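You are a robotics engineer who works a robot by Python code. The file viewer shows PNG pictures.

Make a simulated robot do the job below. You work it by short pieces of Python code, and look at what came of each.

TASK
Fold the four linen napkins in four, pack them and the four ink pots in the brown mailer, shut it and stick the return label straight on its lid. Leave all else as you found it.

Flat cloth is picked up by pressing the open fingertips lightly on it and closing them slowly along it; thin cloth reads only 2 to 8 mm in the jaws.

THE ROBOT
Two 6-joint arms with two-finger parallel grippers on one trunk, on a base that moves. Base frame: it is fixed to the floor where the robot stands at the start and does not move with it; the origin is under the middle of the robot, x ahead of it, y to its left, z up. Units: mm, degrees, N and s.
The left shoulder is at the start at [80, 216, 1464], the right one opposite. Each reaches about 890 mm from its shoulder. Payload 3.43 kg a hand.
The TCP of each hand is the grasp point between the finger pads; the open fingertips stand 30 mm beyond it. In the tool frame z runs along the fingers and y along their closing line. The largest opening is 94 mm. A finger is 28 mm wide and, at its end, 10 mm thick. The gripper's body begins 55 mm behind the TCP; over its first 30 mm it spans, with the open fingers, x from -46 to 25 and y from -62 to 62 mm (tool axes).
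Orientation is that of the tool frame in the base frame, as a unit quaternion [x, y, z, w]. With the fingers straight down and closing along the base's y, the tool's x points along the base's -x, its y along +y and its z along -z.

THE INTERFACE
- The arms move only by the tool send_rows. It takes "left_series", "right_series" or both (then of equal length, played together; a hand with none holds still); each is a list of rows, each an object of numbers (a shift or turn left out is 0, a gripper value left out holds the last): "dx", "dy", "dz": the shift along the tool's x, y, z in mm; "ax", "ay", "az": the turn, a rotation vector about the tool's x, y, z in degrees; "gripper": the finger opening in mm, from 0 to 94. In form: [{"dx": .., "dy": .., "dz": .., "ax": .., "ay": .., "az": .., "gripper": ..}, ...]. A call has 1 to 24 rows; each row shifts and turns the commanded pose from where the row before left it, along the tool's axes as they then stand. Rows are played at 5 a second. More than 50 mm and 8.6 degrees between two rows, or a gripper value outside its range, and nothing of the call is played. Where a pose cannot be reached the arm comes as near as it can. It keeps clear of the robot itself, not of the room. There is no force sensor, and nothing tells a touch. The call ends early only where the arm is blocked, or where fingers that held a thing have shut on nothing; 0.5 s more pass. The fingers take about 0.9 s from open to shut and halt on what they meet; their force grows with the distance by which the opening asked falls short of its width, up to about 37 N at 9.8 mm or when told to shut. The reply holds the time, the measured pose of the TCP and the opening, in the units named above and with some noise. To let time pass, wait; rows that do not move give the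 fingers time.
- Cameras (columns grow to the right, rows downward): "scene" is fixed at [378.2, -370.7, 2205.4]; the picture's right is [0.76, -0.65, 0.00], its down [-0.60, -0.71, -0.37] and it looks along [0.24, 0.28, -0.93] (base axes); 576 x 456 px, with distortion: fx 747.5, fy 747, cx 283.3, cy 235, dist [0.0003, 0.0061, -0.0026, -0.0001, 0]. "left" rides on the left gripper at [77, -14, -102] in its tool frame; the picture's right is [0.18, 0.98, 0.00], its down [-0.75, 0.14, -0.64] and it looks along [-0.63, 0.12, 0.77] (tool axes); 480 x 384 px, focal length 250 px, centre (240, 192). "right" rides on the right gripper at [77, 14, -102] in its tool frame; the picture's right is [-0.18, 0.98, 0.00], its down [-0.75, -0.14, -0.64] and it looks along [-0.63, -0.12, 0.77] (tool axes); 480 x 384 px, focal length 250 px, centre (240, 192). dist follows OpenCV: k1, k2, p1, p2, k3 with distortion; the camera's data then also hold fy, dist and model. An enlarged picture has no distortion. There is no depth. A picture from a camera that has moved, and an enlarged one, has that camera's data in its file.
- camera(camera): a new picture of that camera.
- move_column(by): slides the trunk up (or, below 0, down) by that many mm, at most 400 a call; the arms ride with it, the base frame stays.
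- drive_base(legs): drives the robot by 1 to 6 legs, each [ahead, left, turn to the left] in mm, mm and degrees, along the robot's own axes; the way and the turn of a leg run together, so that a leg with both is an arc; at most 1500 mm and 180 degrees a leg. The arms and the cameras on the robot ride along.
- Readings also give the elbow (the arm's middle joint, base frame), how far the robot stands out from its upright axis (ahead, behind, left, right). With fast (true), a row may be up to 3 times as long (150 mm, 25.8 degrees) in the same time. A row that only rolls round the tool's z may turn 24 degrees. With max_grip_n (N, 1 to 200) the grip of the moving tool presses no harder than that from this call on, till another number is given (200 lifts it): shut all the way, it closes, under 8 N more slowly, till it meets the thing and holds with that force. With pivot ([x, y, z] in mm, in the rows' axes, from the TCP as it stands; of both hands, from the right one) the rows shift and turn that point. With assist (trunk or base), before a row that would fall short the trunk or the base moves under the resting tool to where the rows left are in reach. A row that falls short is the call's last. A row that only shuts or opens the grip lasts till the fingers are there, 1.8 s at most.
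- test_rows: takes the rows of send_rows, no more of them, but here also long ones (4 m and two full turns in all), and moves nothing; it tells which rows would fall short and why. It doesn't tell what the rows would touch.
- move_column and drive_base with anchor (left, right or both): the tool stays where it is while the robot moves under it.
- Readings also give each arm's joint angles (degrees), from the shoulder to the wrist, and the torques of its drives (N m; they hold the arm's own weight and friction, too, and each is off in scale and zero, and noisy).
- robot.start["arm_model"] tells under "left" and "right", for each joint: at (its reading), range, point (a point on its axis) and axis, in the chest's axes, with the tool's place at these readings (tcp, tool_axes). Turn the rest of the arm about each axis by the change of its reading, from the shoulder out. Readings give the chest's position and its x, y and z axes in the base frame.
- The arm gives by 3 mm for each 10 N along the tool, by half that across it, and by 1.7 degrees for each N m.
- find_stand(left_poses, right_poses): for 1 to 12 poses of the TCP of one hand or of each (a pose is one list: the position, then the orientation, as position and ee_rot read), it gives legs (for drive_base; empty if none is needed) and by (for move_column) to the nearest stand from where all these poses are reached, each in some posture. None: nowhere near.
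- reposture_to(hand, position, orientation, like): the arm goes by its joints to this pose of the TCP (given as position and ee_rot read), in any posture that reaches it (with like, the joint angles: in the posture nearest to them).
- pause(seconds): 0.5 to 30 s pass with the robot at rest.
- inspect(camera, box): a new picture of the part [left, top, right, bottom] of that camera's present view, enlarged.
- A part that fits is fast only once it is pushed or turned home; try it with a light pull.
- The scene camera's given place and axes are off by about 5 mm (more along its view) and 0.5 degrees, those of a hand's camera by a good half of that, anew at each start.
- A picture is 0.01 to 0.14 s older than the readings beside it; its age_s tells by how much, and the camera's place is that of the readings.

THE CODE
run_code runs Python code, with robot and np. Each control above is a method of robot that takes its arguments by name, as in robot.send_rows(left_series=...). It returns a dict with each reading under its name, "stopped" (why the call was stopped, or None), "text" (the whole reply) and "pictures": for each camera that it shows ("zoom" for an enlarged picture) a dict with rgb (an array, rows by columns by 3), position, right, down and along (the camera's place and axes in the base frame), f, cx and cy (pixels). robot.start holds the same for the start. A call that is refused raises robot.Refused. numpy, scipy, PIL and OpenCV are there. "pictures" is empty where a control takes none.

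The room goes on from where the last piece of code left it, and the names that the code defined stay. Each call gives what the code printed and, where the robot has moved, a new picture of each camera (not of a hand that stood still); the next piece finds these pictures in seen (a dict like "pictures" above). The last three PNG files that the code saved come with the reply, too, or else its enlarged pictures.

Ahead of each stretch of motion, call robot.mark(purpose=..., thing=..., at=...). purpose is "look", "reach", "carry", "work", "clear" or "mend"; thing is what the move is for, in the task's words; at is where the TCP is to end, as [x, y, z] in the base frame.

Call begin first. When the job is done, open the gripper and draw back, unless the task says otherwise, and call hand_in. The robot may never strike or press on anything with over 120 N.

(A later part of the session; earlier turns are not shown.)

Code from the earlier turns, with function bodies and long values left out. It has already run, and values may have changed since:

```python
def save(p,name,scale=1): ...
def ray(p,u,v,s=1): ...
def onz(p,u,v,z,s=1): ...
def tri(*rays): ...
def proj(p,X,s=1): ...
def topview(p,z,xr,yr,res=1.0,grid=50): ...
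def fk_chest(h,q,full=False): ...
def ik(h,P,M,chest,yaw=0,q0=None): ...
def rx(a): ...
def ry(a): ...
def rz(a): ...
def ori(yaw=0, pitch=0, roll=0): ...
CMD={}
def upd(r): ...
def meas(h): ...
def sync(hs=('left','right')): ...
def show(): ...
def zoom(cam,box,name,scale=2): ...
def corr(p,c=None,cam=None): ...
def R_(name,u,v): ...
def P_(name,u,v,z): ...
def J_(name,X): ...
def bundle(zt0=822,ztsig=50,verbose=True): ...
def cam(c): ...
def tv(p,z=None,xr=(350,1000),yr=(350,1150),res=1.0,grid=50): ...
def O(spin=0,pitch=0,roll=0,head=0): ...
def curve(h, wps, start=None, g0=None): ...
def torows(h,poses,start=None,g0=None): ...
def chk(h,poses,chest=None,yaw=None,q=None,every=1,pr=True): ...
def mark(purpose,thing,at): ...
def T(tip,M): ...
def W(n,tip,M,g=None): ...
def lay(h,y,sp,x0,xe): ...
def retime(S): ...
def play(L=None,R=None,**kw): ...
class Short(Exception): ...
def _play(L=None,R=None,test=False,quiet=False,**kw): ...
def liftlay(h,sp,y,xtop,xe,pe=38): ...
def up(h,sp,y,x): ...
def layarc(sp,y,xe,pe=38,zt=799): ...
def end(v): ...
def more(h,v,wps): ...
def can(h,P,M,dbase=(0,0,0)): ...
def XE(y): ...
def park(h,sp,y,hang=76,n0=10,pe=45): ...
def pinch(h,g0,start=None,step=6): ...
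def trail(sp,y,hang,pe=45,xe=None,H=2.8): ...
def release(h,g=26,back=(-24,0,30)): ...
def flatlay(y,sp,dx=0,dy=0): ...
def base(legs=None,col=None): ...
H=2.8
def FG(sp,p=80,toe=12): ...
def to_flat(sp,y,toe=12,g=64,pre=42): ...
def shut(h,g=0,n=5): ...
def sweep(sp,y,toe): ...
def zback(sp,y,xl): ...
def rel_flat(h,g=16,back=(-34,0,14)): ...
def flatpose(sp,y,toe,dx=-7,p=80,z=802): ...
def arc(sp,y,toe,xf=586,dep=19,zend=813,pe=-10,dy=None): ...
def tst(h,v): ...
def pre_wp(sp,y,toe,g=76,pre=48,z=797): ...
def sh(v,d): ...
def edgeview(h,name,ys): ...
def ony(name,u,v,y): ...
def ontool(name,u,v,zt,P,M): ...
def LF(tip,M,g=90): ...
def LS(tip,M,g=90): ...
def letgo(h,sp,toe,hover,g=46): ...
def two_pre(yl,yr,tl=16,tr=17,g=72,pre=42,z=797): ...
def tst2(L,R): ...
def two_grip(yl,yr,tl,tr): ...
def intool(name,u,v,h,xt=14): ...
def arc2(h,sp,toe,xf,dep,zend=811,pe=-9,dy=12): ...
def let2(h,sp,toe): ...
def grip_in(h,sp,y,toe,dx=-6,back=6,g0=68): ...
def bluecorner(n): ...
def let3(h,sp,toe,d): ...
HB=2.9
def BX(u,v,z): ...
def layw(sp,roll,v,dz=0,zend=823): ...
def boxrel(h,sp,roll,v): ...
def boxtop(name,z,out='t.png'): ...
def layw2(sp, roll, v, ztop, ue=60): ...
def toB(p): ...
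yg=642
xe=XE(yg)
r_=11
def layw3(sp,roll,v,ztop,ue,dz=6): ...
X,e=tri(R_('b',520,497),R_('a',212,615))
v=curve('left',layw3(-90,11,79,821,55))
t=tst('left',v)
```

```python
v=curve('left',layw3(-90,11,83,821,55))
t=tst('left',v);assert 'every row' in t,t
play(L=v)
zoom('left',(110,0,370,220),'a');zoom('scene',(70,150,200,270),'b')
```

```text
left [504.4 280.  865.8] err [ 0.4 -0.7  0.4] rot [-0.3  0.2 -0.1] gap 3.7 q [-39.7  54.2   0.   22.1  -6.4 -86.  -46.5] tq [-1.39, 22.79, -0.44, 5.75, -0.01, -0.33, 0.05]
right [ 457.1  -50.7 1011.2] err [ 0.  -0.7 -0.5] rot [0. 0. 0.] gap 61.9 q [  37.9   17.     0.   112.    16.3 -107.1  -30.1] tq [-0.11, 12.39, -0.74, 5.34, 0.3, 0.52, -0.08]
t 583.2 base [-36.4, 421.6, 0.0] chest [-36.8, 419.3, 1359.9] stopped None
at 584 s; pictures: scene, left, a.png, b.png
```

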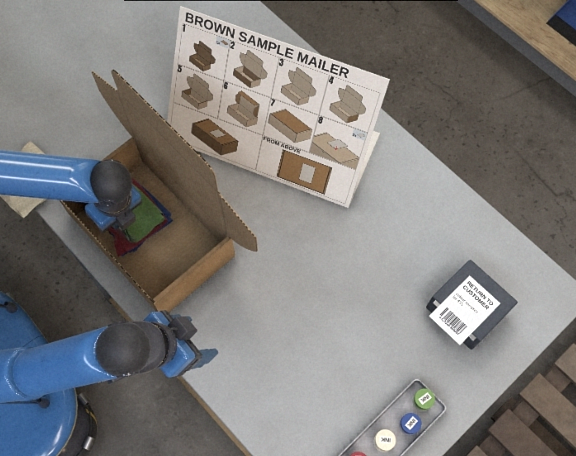

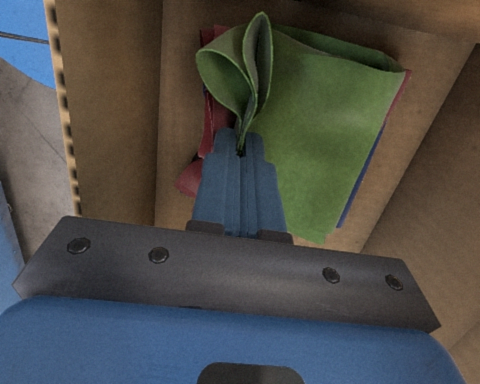

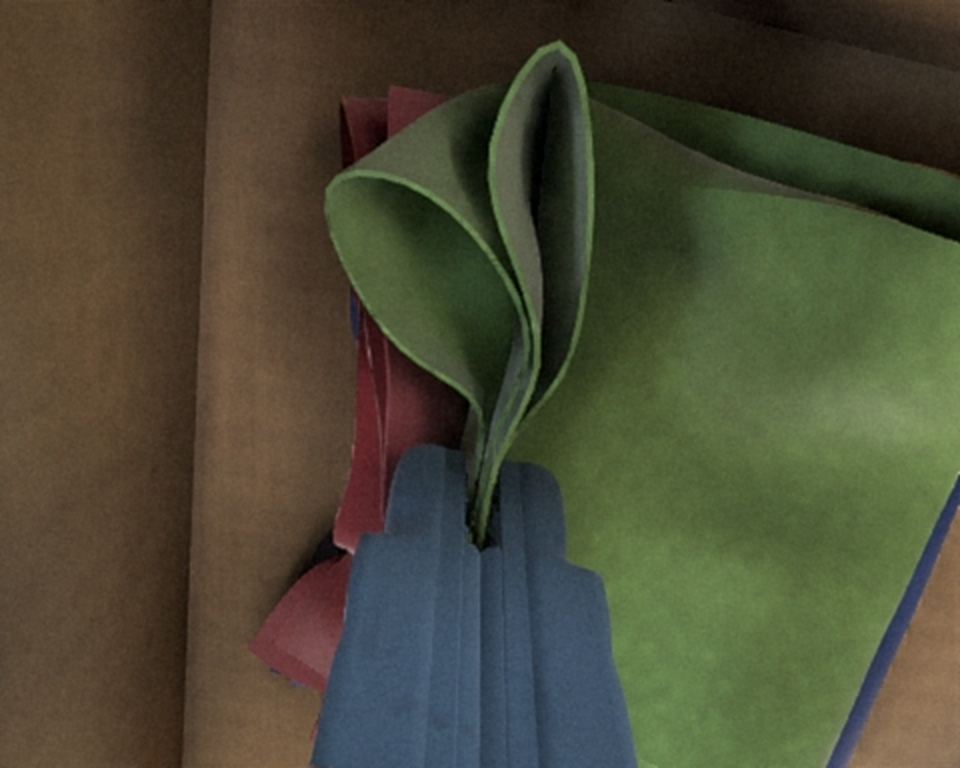

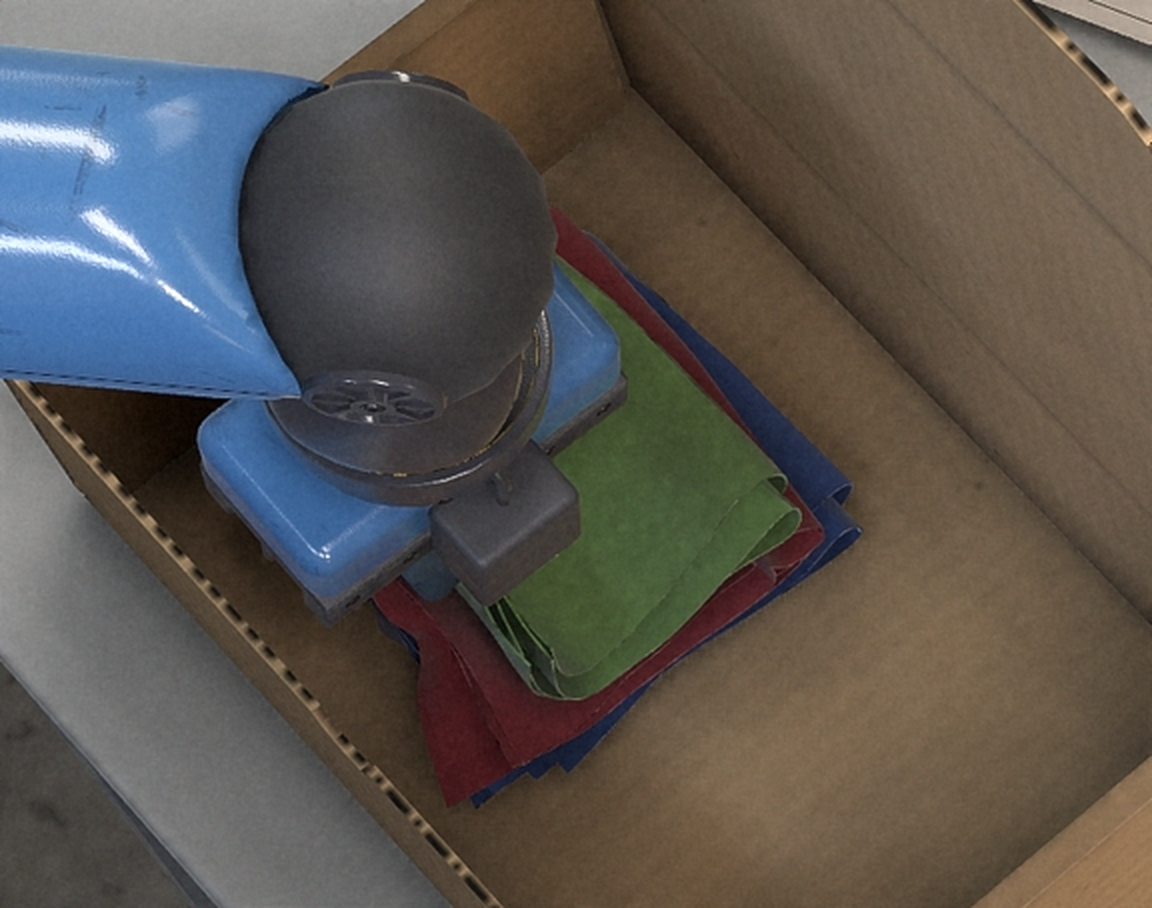

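```python
P,M=CMD['left'];z=(P+30*M[:,2])[2]
w=[(P+[0,0,0.3],M,14.),(P+[0,0,0.6],M,28.),(P+[0,0,1.5],M,40.),(P+[-1,0,4],M,44.)]
v=more('left',w,[W(2,BX(50,83,z+16),O(-90,-3,11,head=HB),44),W(2,BX(46,83,z+34),O(-90,-2,10,head=HB),44),W(4,BX(50,80,945),O(-90,16,4,head=HB),50)])
t=tst('left',v);assert 'every row' in t,t
yc=499
v2=curve('left',[W(3,(440,390,950),O(-90,24,-3,head=H),54)]+pre_wp(-90,yc,15,g=72,pre=42,z=799),start=end(v),g0=50)
Q,E=chk('left',v+v2);print(tst('left',v+v2))
for (p,m,g),q in zip((v+v2)[len(v)-1:],Q[len(v)-1:]): print((p+30*m[:,2]).round(),q.round(),round(g))
mark('clear','green napkin',end(v)[0])
play(L=v)
zoom('left',(140,0,340,170),'a');zoom('scene',(0,130,100,230),'b')
```

```text
left ik err max 0.0 at 21 min [ -47.3  -33.2   22.  -107.2 -106.5  -64.1] max [-25.1  54.2 123.7  -4.9 -31.8  32.8] end [ -47.3  -29.9   92.9 -107.2  -35.6   32.8]
every row is in reach
[497. 289. 945.] [ -43.   33.    0.   81.  -15. -105.  -48.] 50
[476. 325. 948.] [ -42.   25.    0.   94.  -15. -106.  -51.] 51
[457. 359. 949.] [ -40.   17.    0.  106.  -14. -106.  -53.] 53
[440. 390. 950.] [ -38.   11.    0.  115.  -14. -105.  -55.] 54
[423. 424. 936.] [ -35.    4.    0.  120.  -12. -102.  -58.] 54
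[408. 459. 905.] [-31.  -3.   0. 122.  -9. -96. -60.] 54
[393. 487. 872.] [-27.  -9.   0. 122.  -6. -89. -63.] 54
[380. 499. 852.] [-25. -13.   0. 122.  -5. -84. -64.] 54
[370. 499. 848.] [-28. -19.   0. 123.  -8. -73. -62.] 57
[360. 499. 846.] [-31. -25.   0. 124. -13. -62. -57.] 59
[352. 499. 845.] [-35. -29.   0. 123. -21. -52. -50.] 62
[348. 499. 842.] [-38. -32.   0. 120. -31. -42. -40.] 65
[347. 499. 836.] [-41. -33.   0. 115. -46. -36. -27.] 67
[346. 499. 826.] [-44. -33.   0. 109. -65. -32.  -8.] 68
[346. 499. 813.] [-46. -32.   0. 102. -87. -32.  14.] 70
[346. 499. 799.] [ -47.  -30.    0.   93. -107.  -36.   33.] 72
left [489.  286.1 973.9] err [ 0.1 -0.5  0.1] rot [-0.2  0.2  0.1] gap 48.6 q [ -43.1   33.1    0.    80.6  -15.  -104.9  -48.4] tq [-0.48, 20.51, -0.7, 5.36, -0.3, 0.16, -0.01]
right [ 457.2  -50.7 1011.2] err [ 0.1 -0.7 -0.5] rot [0. 0. 0.] gap 61.9 q [  37.9   17.     0.   112.    16.3 -107.1  -30.1] tq [-0.18, 12.16, -0.67, 5.64, 0.26, 0.57, -0.07]
t 587.4 base [-36.4, 421.6, 0.0] chest [-36.7, 419.3, 1359.9] stopped None
at 587 s; pictures: scene, left, a.png, b.png
```

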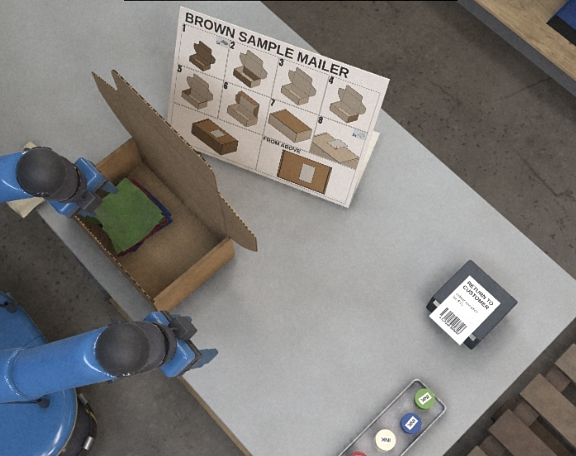

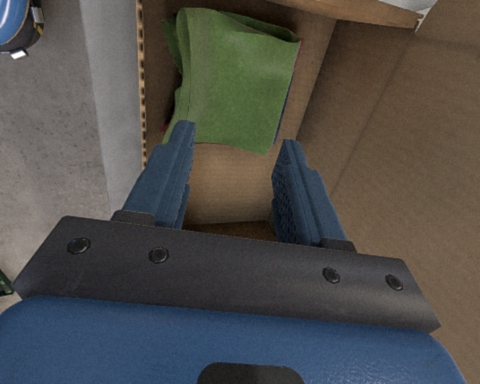

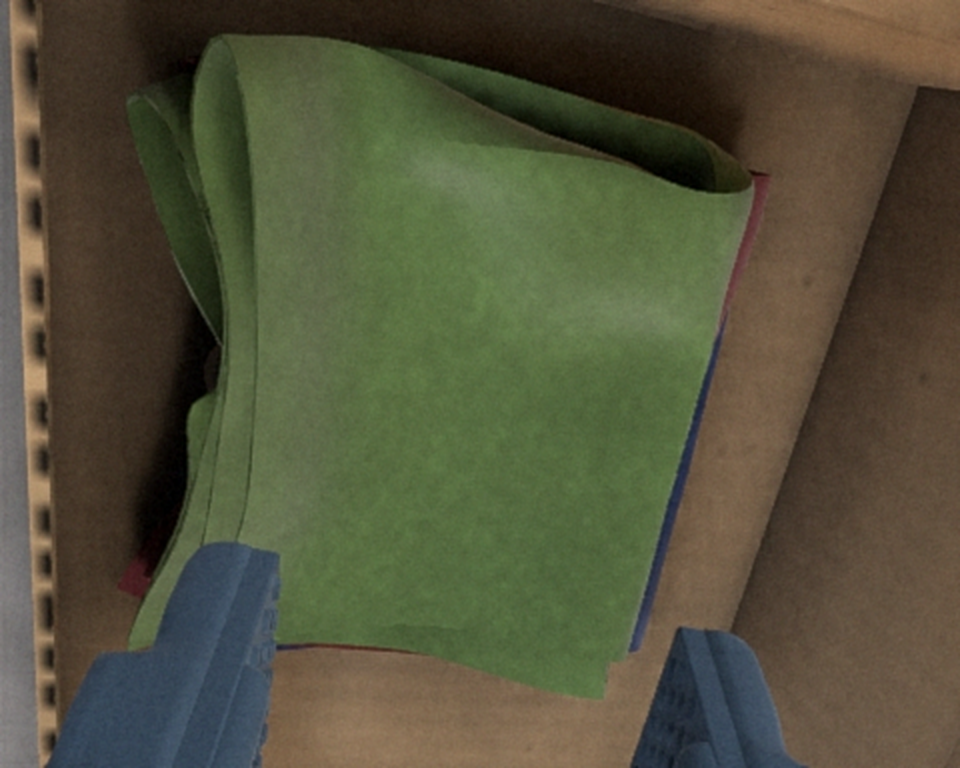

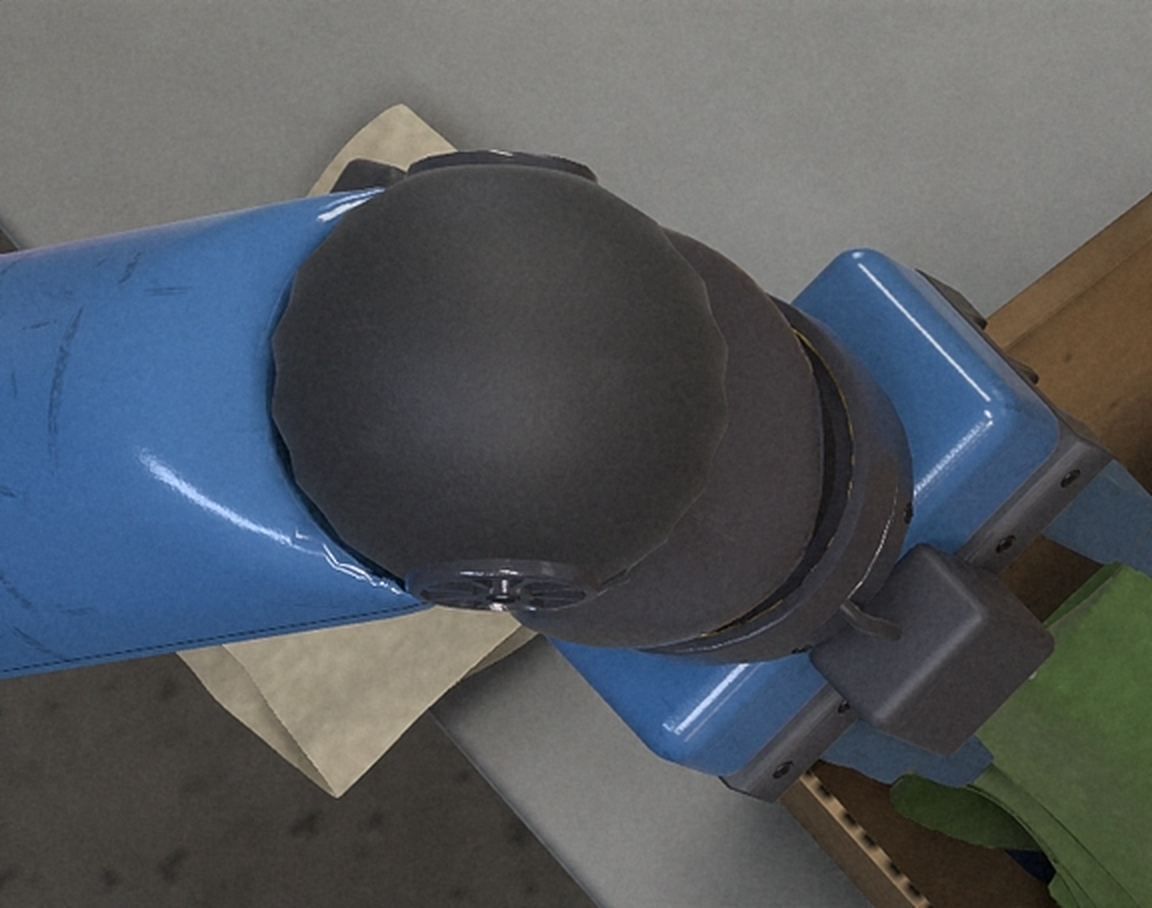

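```python
mark('reach','cream napkin',T((XE(yc)-6,yc,801),FG(-90,80,15)))
play(L=v2)
edgeview('left','a',[yc-30,yc,yc+30])
zoom('scene',(70,150,200,270),'b')
```

```text
left [319.1 505.4 805.6] err [1.3 0.  0.1] rot [ 0.1 -0.1  0.1] gap 71.7 q [ -46.7  -29.9    0.    93.  -107.3  -35.1   32.6] tq [-0.76, 0.11, -0.46, 5.37, -0.44, -0.72, -0.12]
right [ 457.1  -50.6 1011.4] err [ 0.  -0.6 -0.3] rot [0. 0. 0.] gap 61.9 q [  37.9   17.     0.   112.    16.3 -107.1  -30.1] tq [-0.19, 12.25, -0.76, 5.48, 0.28, 0.6, -0.07]
t 591.1 base [-36.4, 421.6, 0.0] chest [-36.9, 419.5, 1359.9] stopped None
at 591 s; pictures: scene, left, a.png, b.png
```

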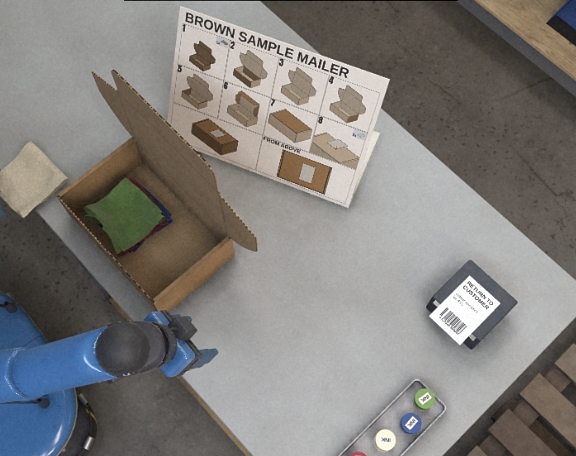

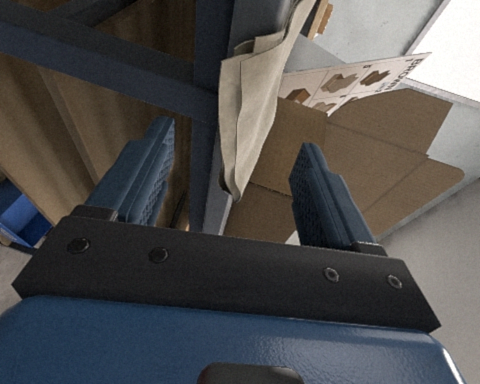

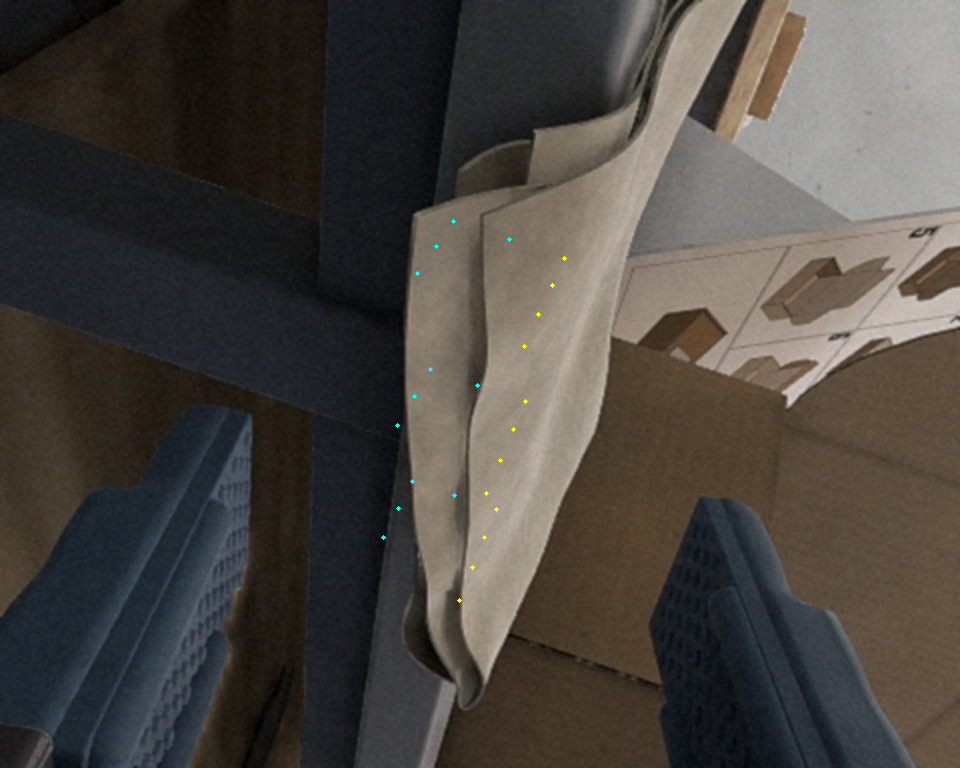

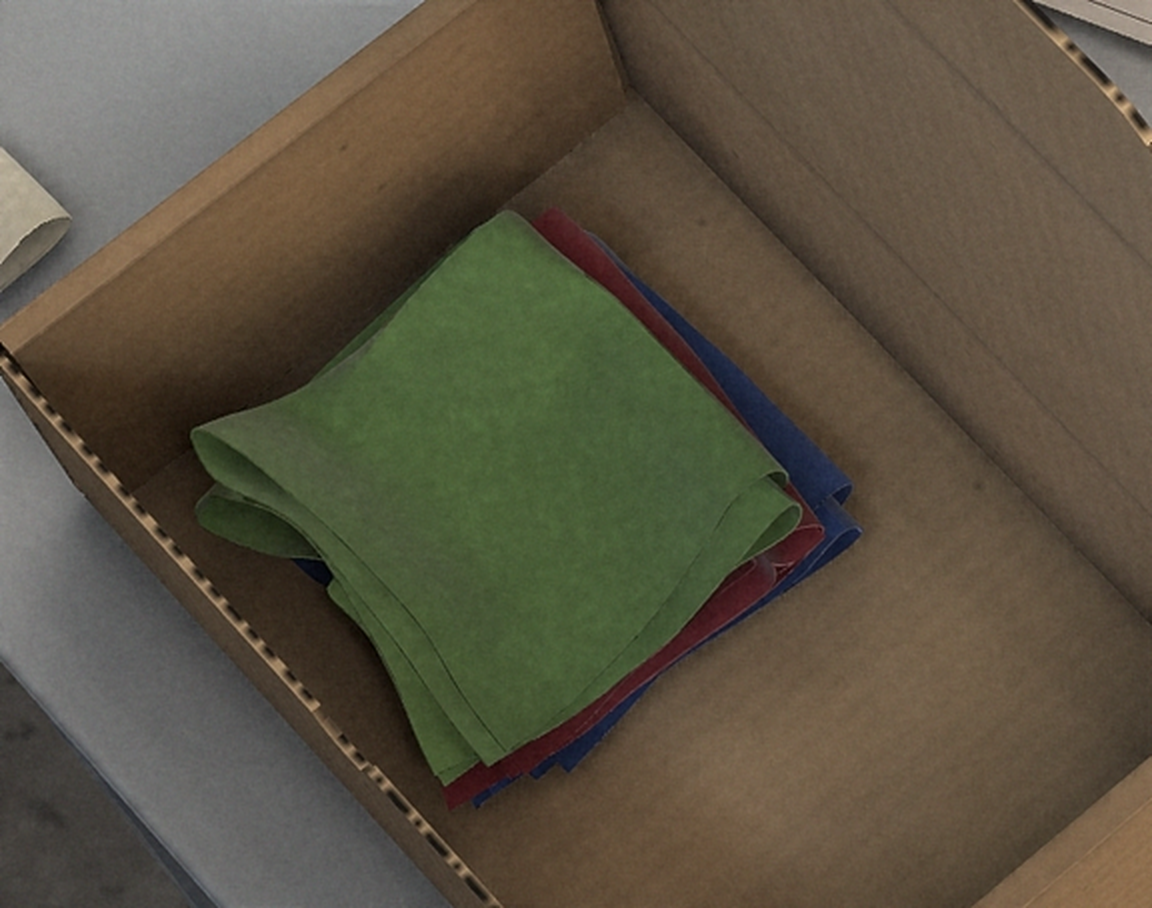

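```python
v=grip_in('left',-90,yc,15,dx=-6,back=3,g0=70)
play(L=v)
zoom('left',(110,0,370,220),'a')
```

```text
left [351.4 505.1 806.8] err [ 0.9 -0.3  0.8] rot [ 0.  -0.1  0.4] gap 6.1 q [ -37.8  -26.1    0.    89.2 -120.7  -29.6   41.2] tq [-0.46, 1.82, -0.13, 5.14, -0.39, -0.72, -0.09]
right [ 457.   -50.5 1011.4] err [-0.1 -0.5 -0.3] rot [0. 0. 0.] gap 61.9 q [  37.9   17.     0.   112.    16.3 -107.1  -30.1] tq [-0.27, 12.32, -0.72, 5.58, 0.24, 0.55, -0.08]
t 595.2 base [-36.4, 421.6, 0.0] chest [-37.0, 419.6, 1359.9] stopped None
at 596 s; pictures: scene, left, a.png
```

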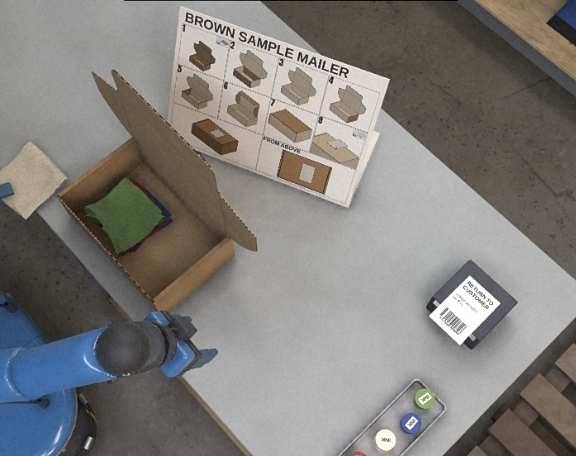

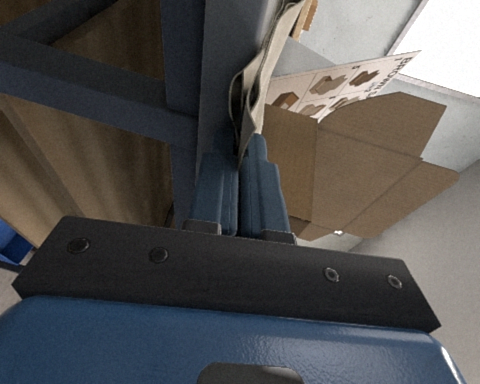

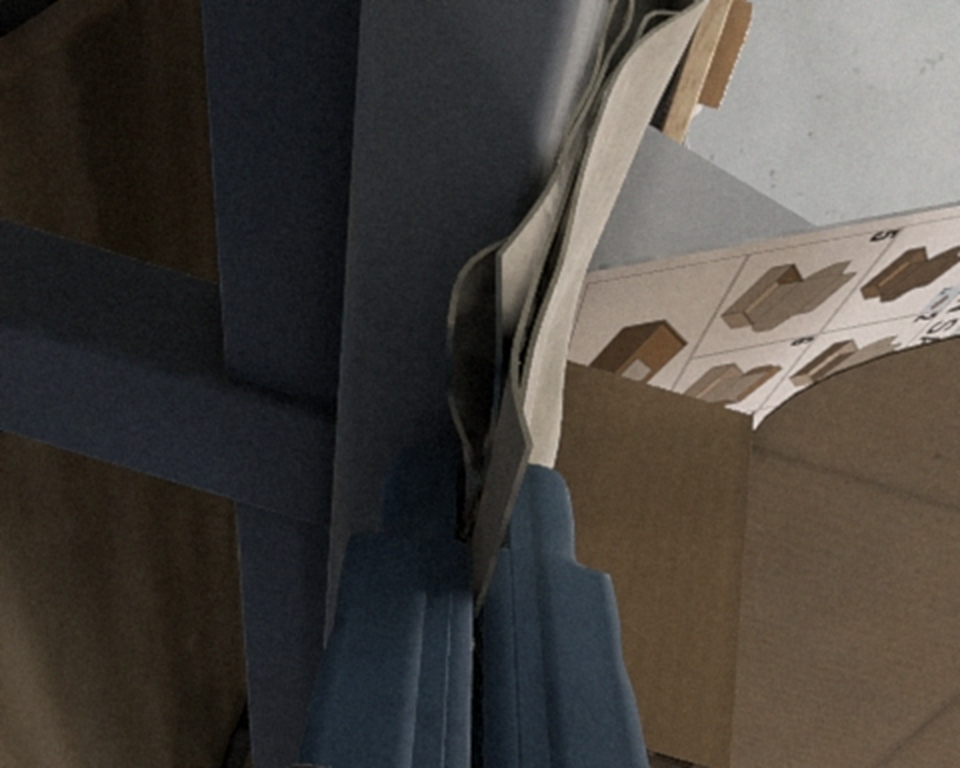

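```python
zoom('left',(200,60,290,180),'a');zoom('scene',(0,135,80,225),'b')
```

```text
at 602 s; pictures: a.png, b.png
```

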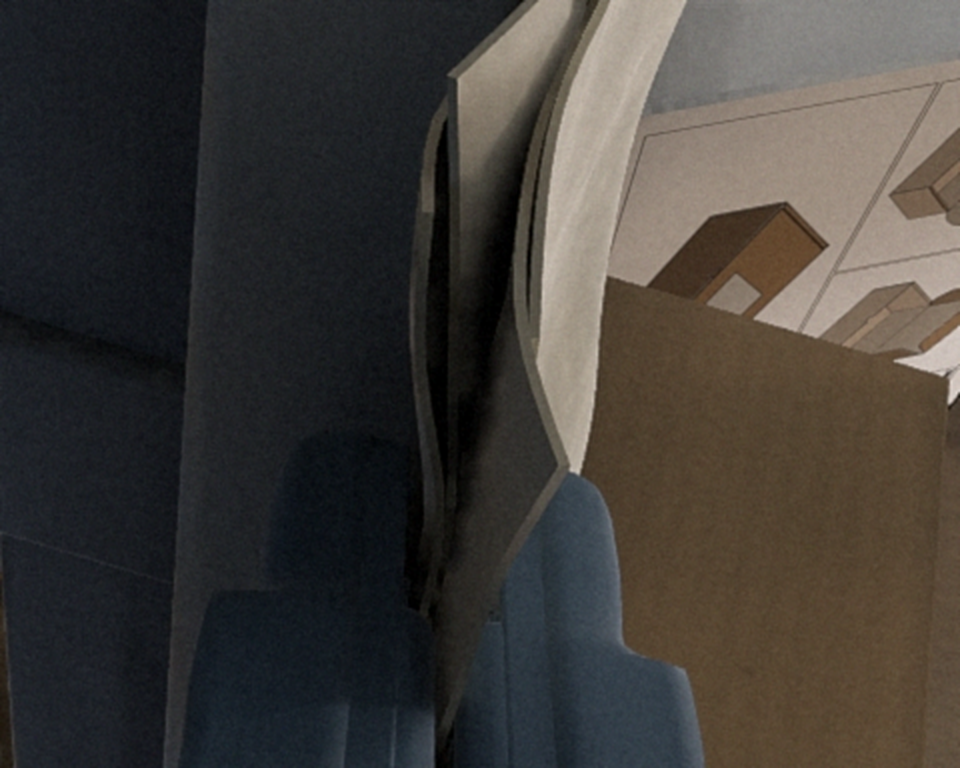

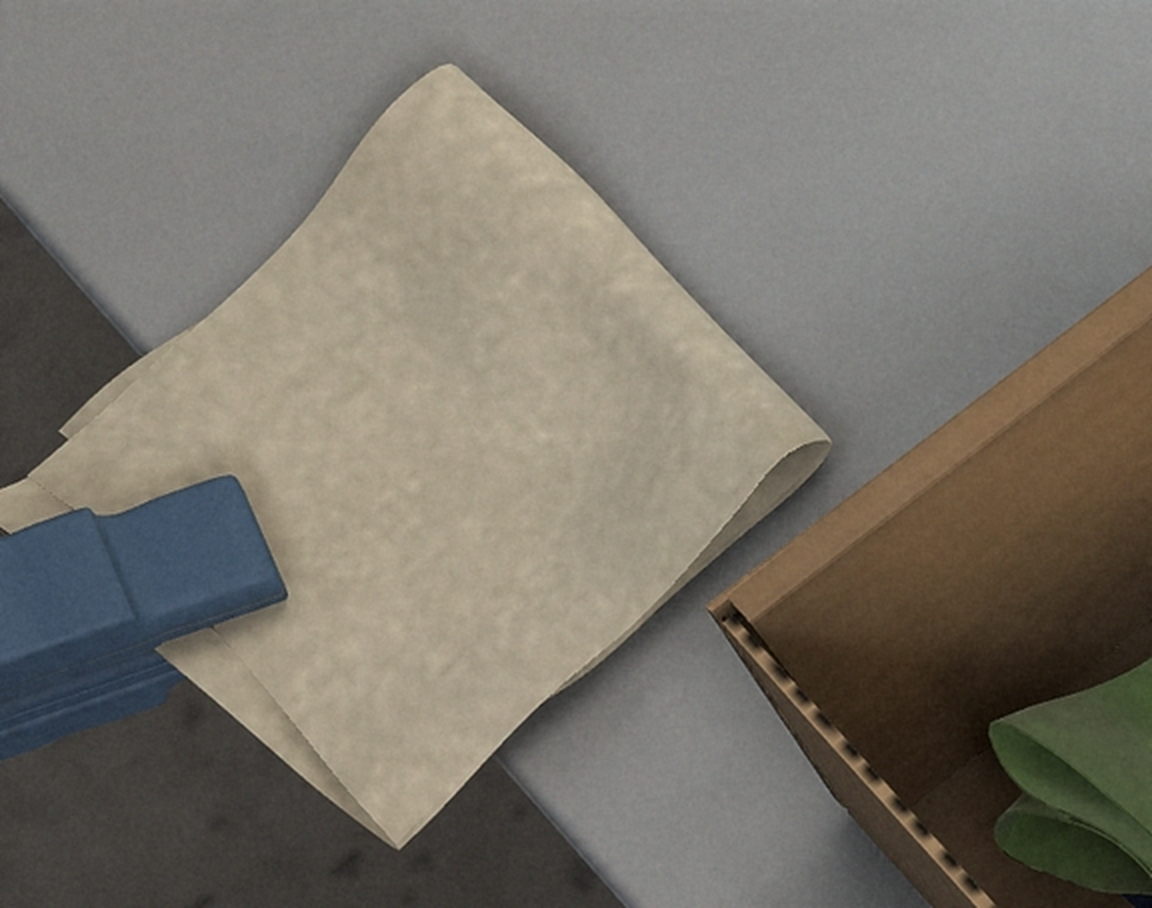

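```python
xe=XE(yc);r_=-15
v=curve('left',[W(2,(xe-9,yc,824),O(-90,77,r_,head=H)),W(3,(xe+18,yc+2,890),O(-90,62,r_,head=H)),W(4,(xe+58,yc,975),O(-90,48,r_,head=H)),W(3,(490,440,1026),O(-90,42,r_,head=H)),W(4,BX(100,80,1028),O(-90,38,r_,head=HB))])
Q,E=chk('left',v);t=tst('left',v);print(t)
assert 'every row' in t
mark('carry','cream napkin',T(BX(64,82,846),O(-90,-3,r_,head=HB)))
play(L=v)
zoom('left',(60,0,340,230),'a');zoom('scene',(70,110,230,280),'b')
```

```text
left ik err max 0.0 at 1 min [ -38.7  -29.9   92.7 -114.6  -90.2  -74.3] max [-19.9  25.  133.7  -2.2 -21.3  35.5] end [-38.7  25.  101.6 -11.7 -87.7 -57.2]
every row is in reach
left [ 528.1  298.2 1051.7] err [-0.6 -0.3  0.9] rot [ 0.1  0.1 -0. ] gap 6.1 q [-38.8  25.    0.  101.8 -11.8 -88.  -57.2] tq [0.11, 17.08, -0.71, 6.14, 0.01, 0.82, -0.06]
right [ 456.8  -50.1 1011.6] err [-0.3 -0.1 -0.1] rot [0. 0. 0.] gap 61.9 q [  37.9   17.     0.   112.    16.3 -107.1  -30.1] tq [-0.04, 12.69, -0.62, 5.52, 0.3, 0.54, -0.07]
t 610.6 base [-36.4, 421.6, 0.0] chest [-37.2, 420.1, 1359.9] stopped None
at 613 s; pictures: scene, left, a.png, b.png
```

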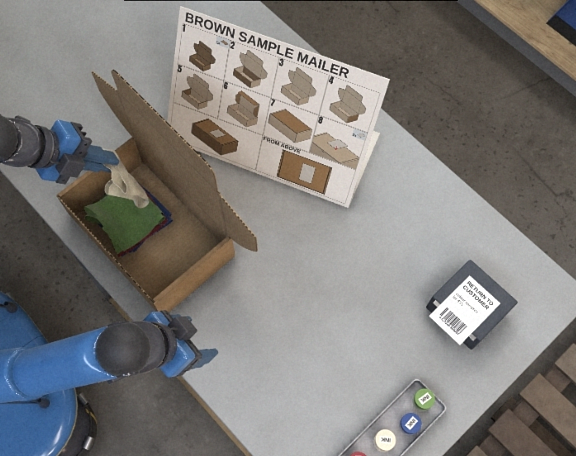

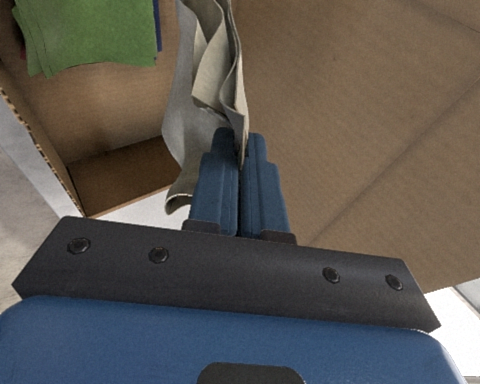

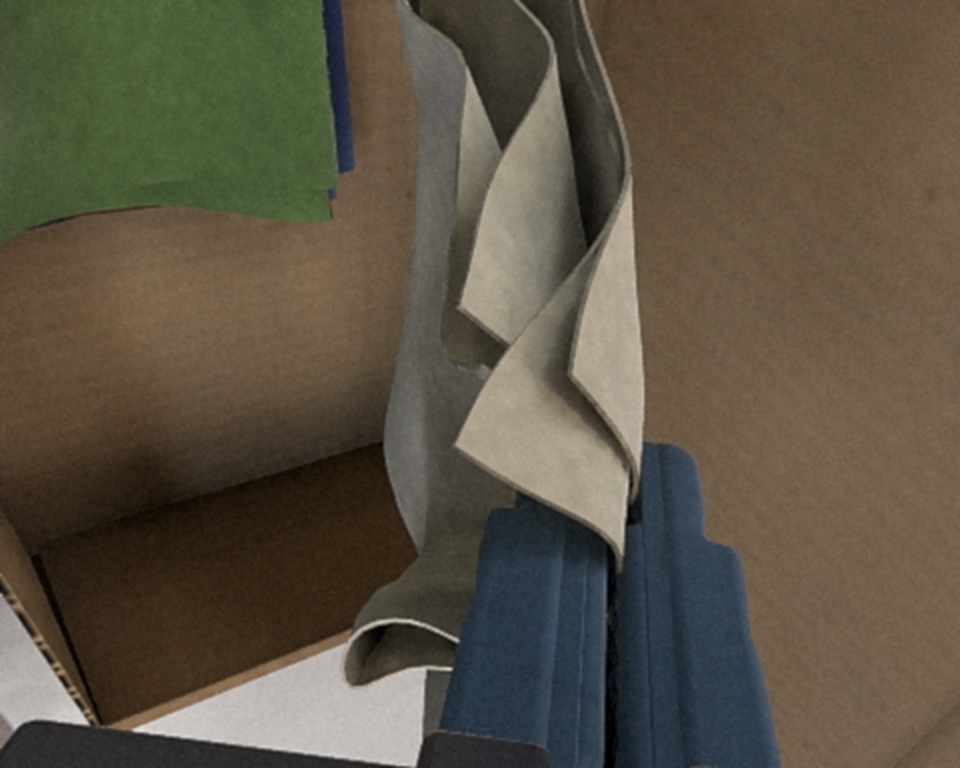

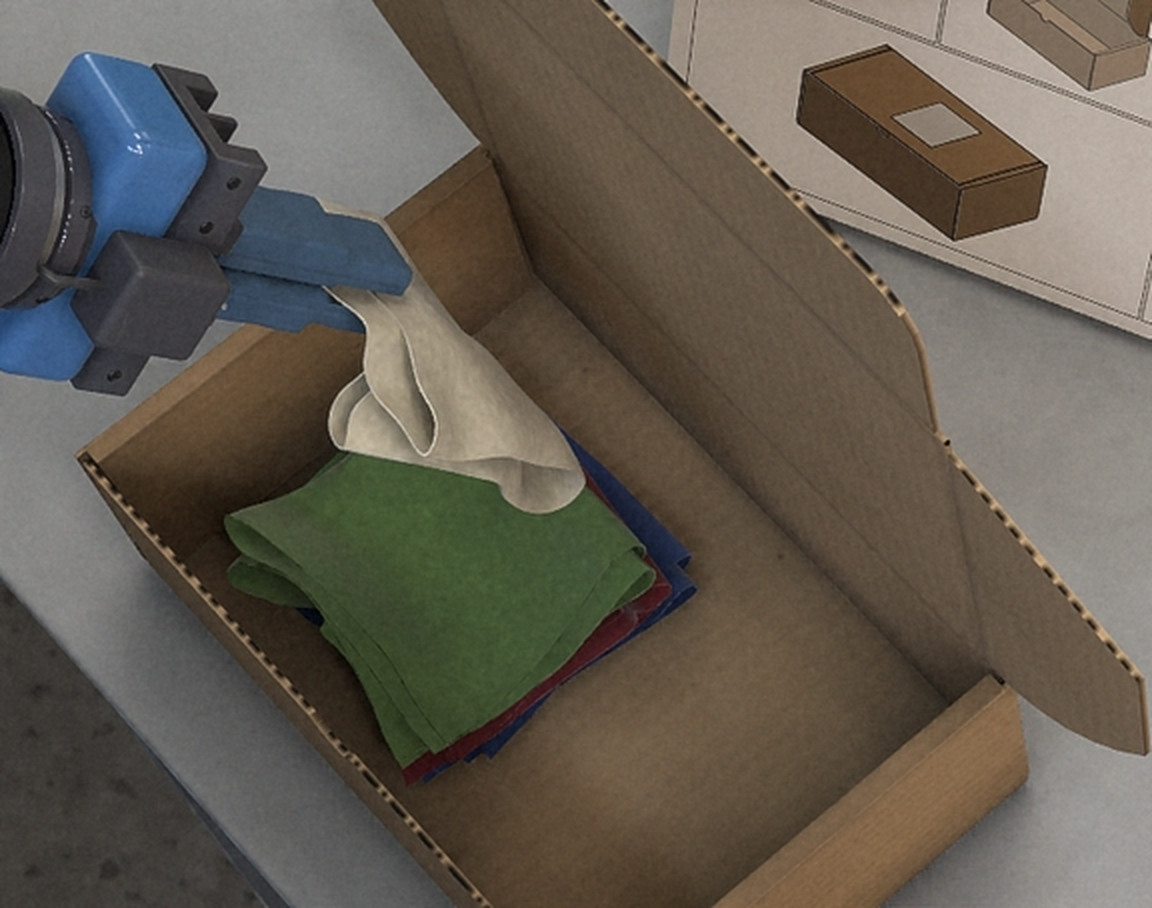

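```python
for pb,pa in [((340,450),(350,685)),((430,455),(455,668)),((330,420),(360,628)),((540,513),(387,445))]:
    X,e=tri(R_('b',*pb),R_('a',*pa));print(toB(X),e.round(1))
zoom('left',(120,0,300,140),'c')
zoom('scene',(100,130,165,215),'d')
```

```text
[  53.6  117.3 1019.2] [0.8 0.8]
[  76.8  135.8 1014.6] [2.8 2.8]
[  58.1  104.9 1016.3] [0.6 0.6]
[100.1 142.2 938.6] [0.8 0.8]
at 618 s; pictures: c.png, d.png
```

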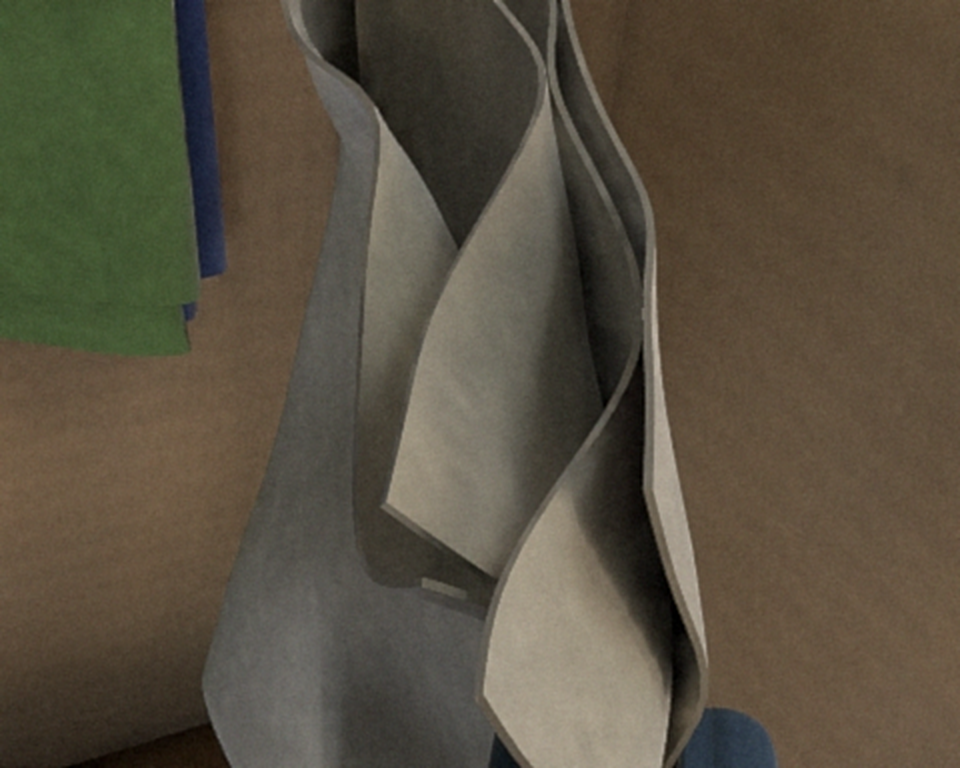

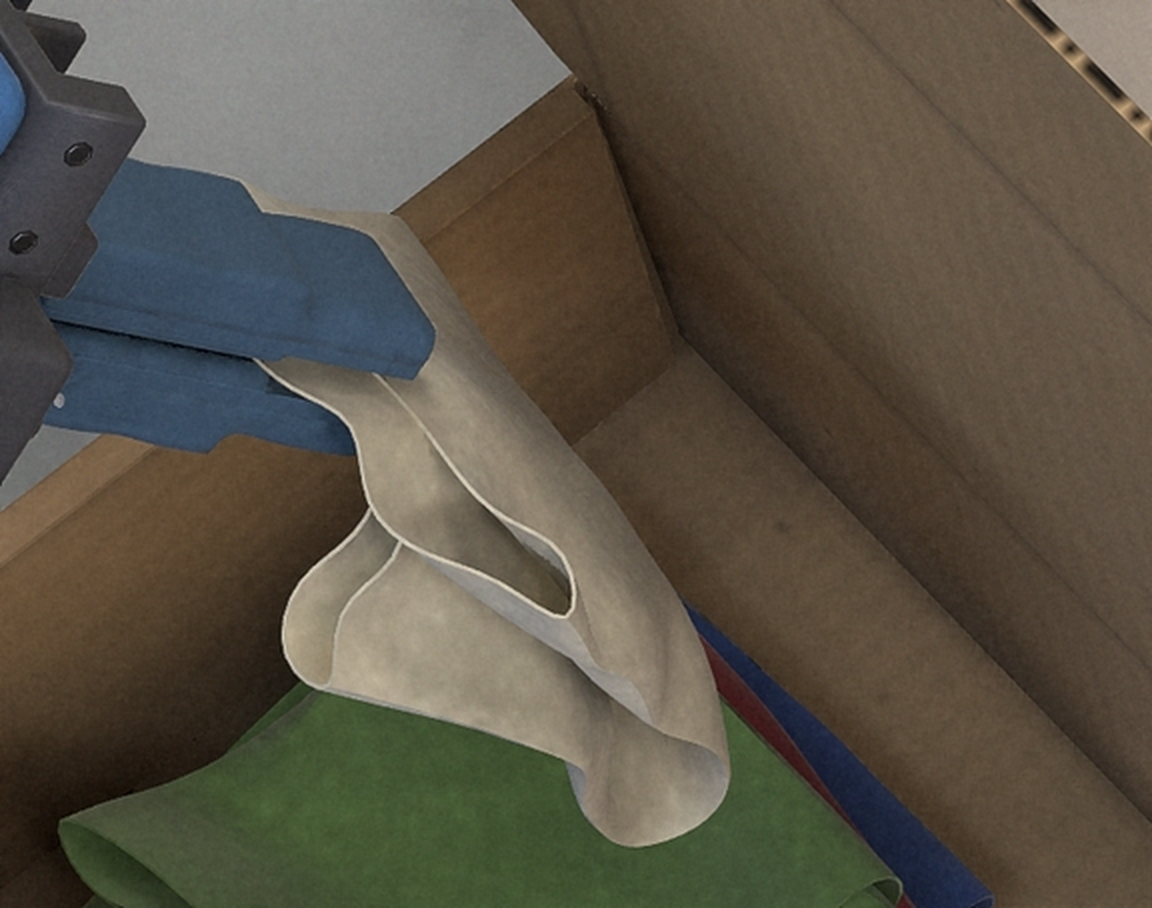

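```python
wp=layw3(-90,-15,82,828,64,dz=2)
va=curve('left',wp);n1=13
t=tst('left',va);assert 'every row' in t,t
play(L=va[:n1])
zoom('left',(100,0,380,230),'a');zoom('scene',(80,150,190,260),'b')
```

```text
left [542.5 296.7 910.7] err [ 0.4 -0.5  0.3] rot [0.2 0.1 0.1] gap 5.6 q [-31.9  32.    0.   70.6   6.1 -85.3 -56.3] tq [-0.68, 19.88, -0.4, 6.09, 0.27, 0.2, -0.03]
right [ 457.2  -50.6 1011.3] err [ 0.1 -0.6 -0.4] rot [0. 0. 0.] gap 61.9 q [  37.9   17.     0.   112.    16.3 -107.1  -30.1] tq [-0.13, 12.29, -0.7, 5.55, 0.27, 0.54, -0.08]
t 626.0 base [-36.4, 421.6, 0.0] chest [-36.7, 419.5, 1359.9] stopped None
at 628 s; pictures: scene, left, a.png, b.png
```

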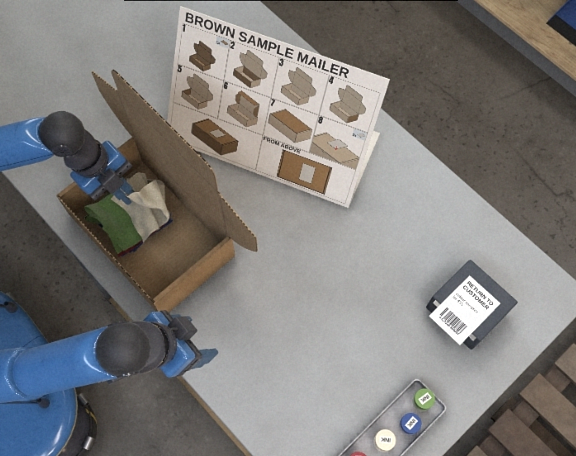

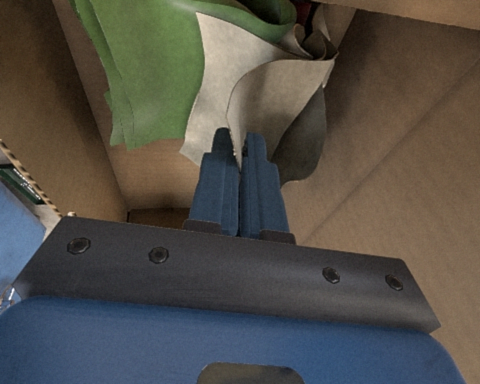

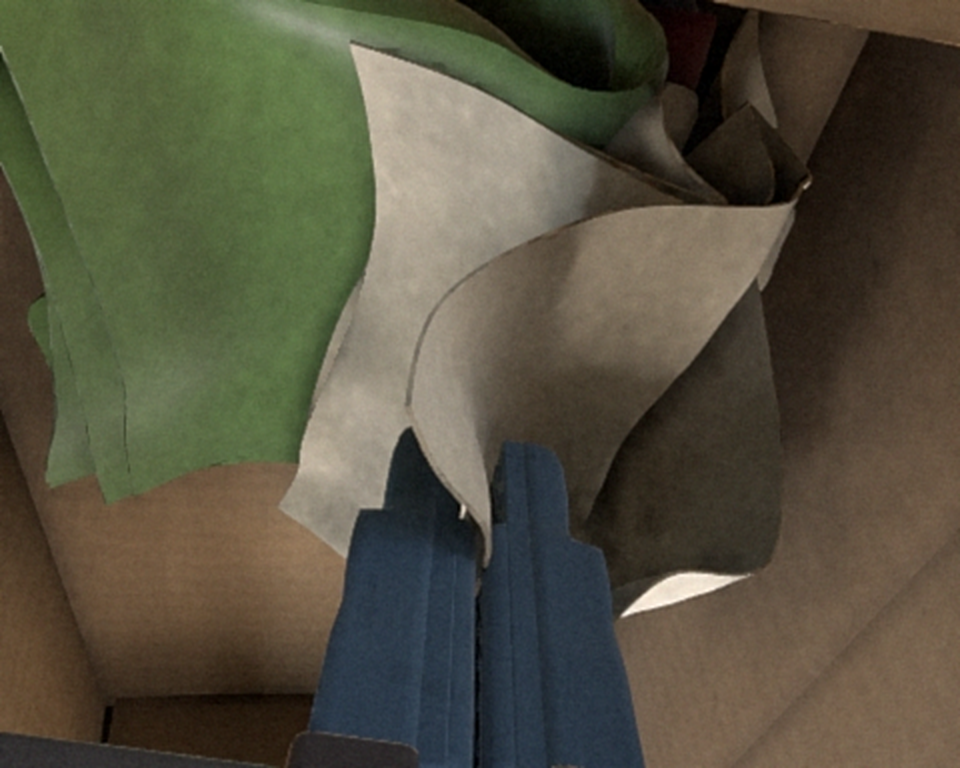

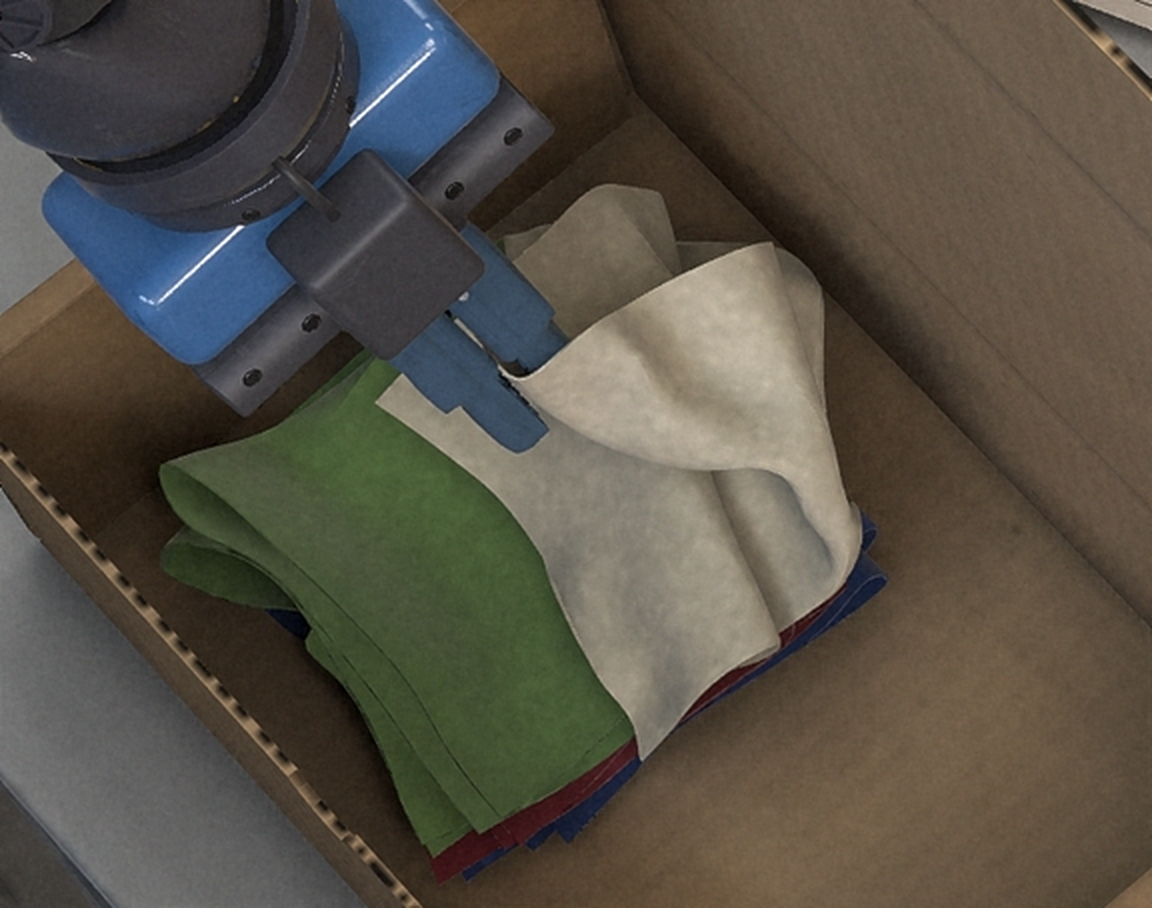

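```python
zoom('left',(170,0,370,190),'c');zoom('scene',(115,165,185,245),'d');zoom('left',(200,100,290,190),'e')
```

```text
at 635 s; pictures: c.png, d.png, e.png
```

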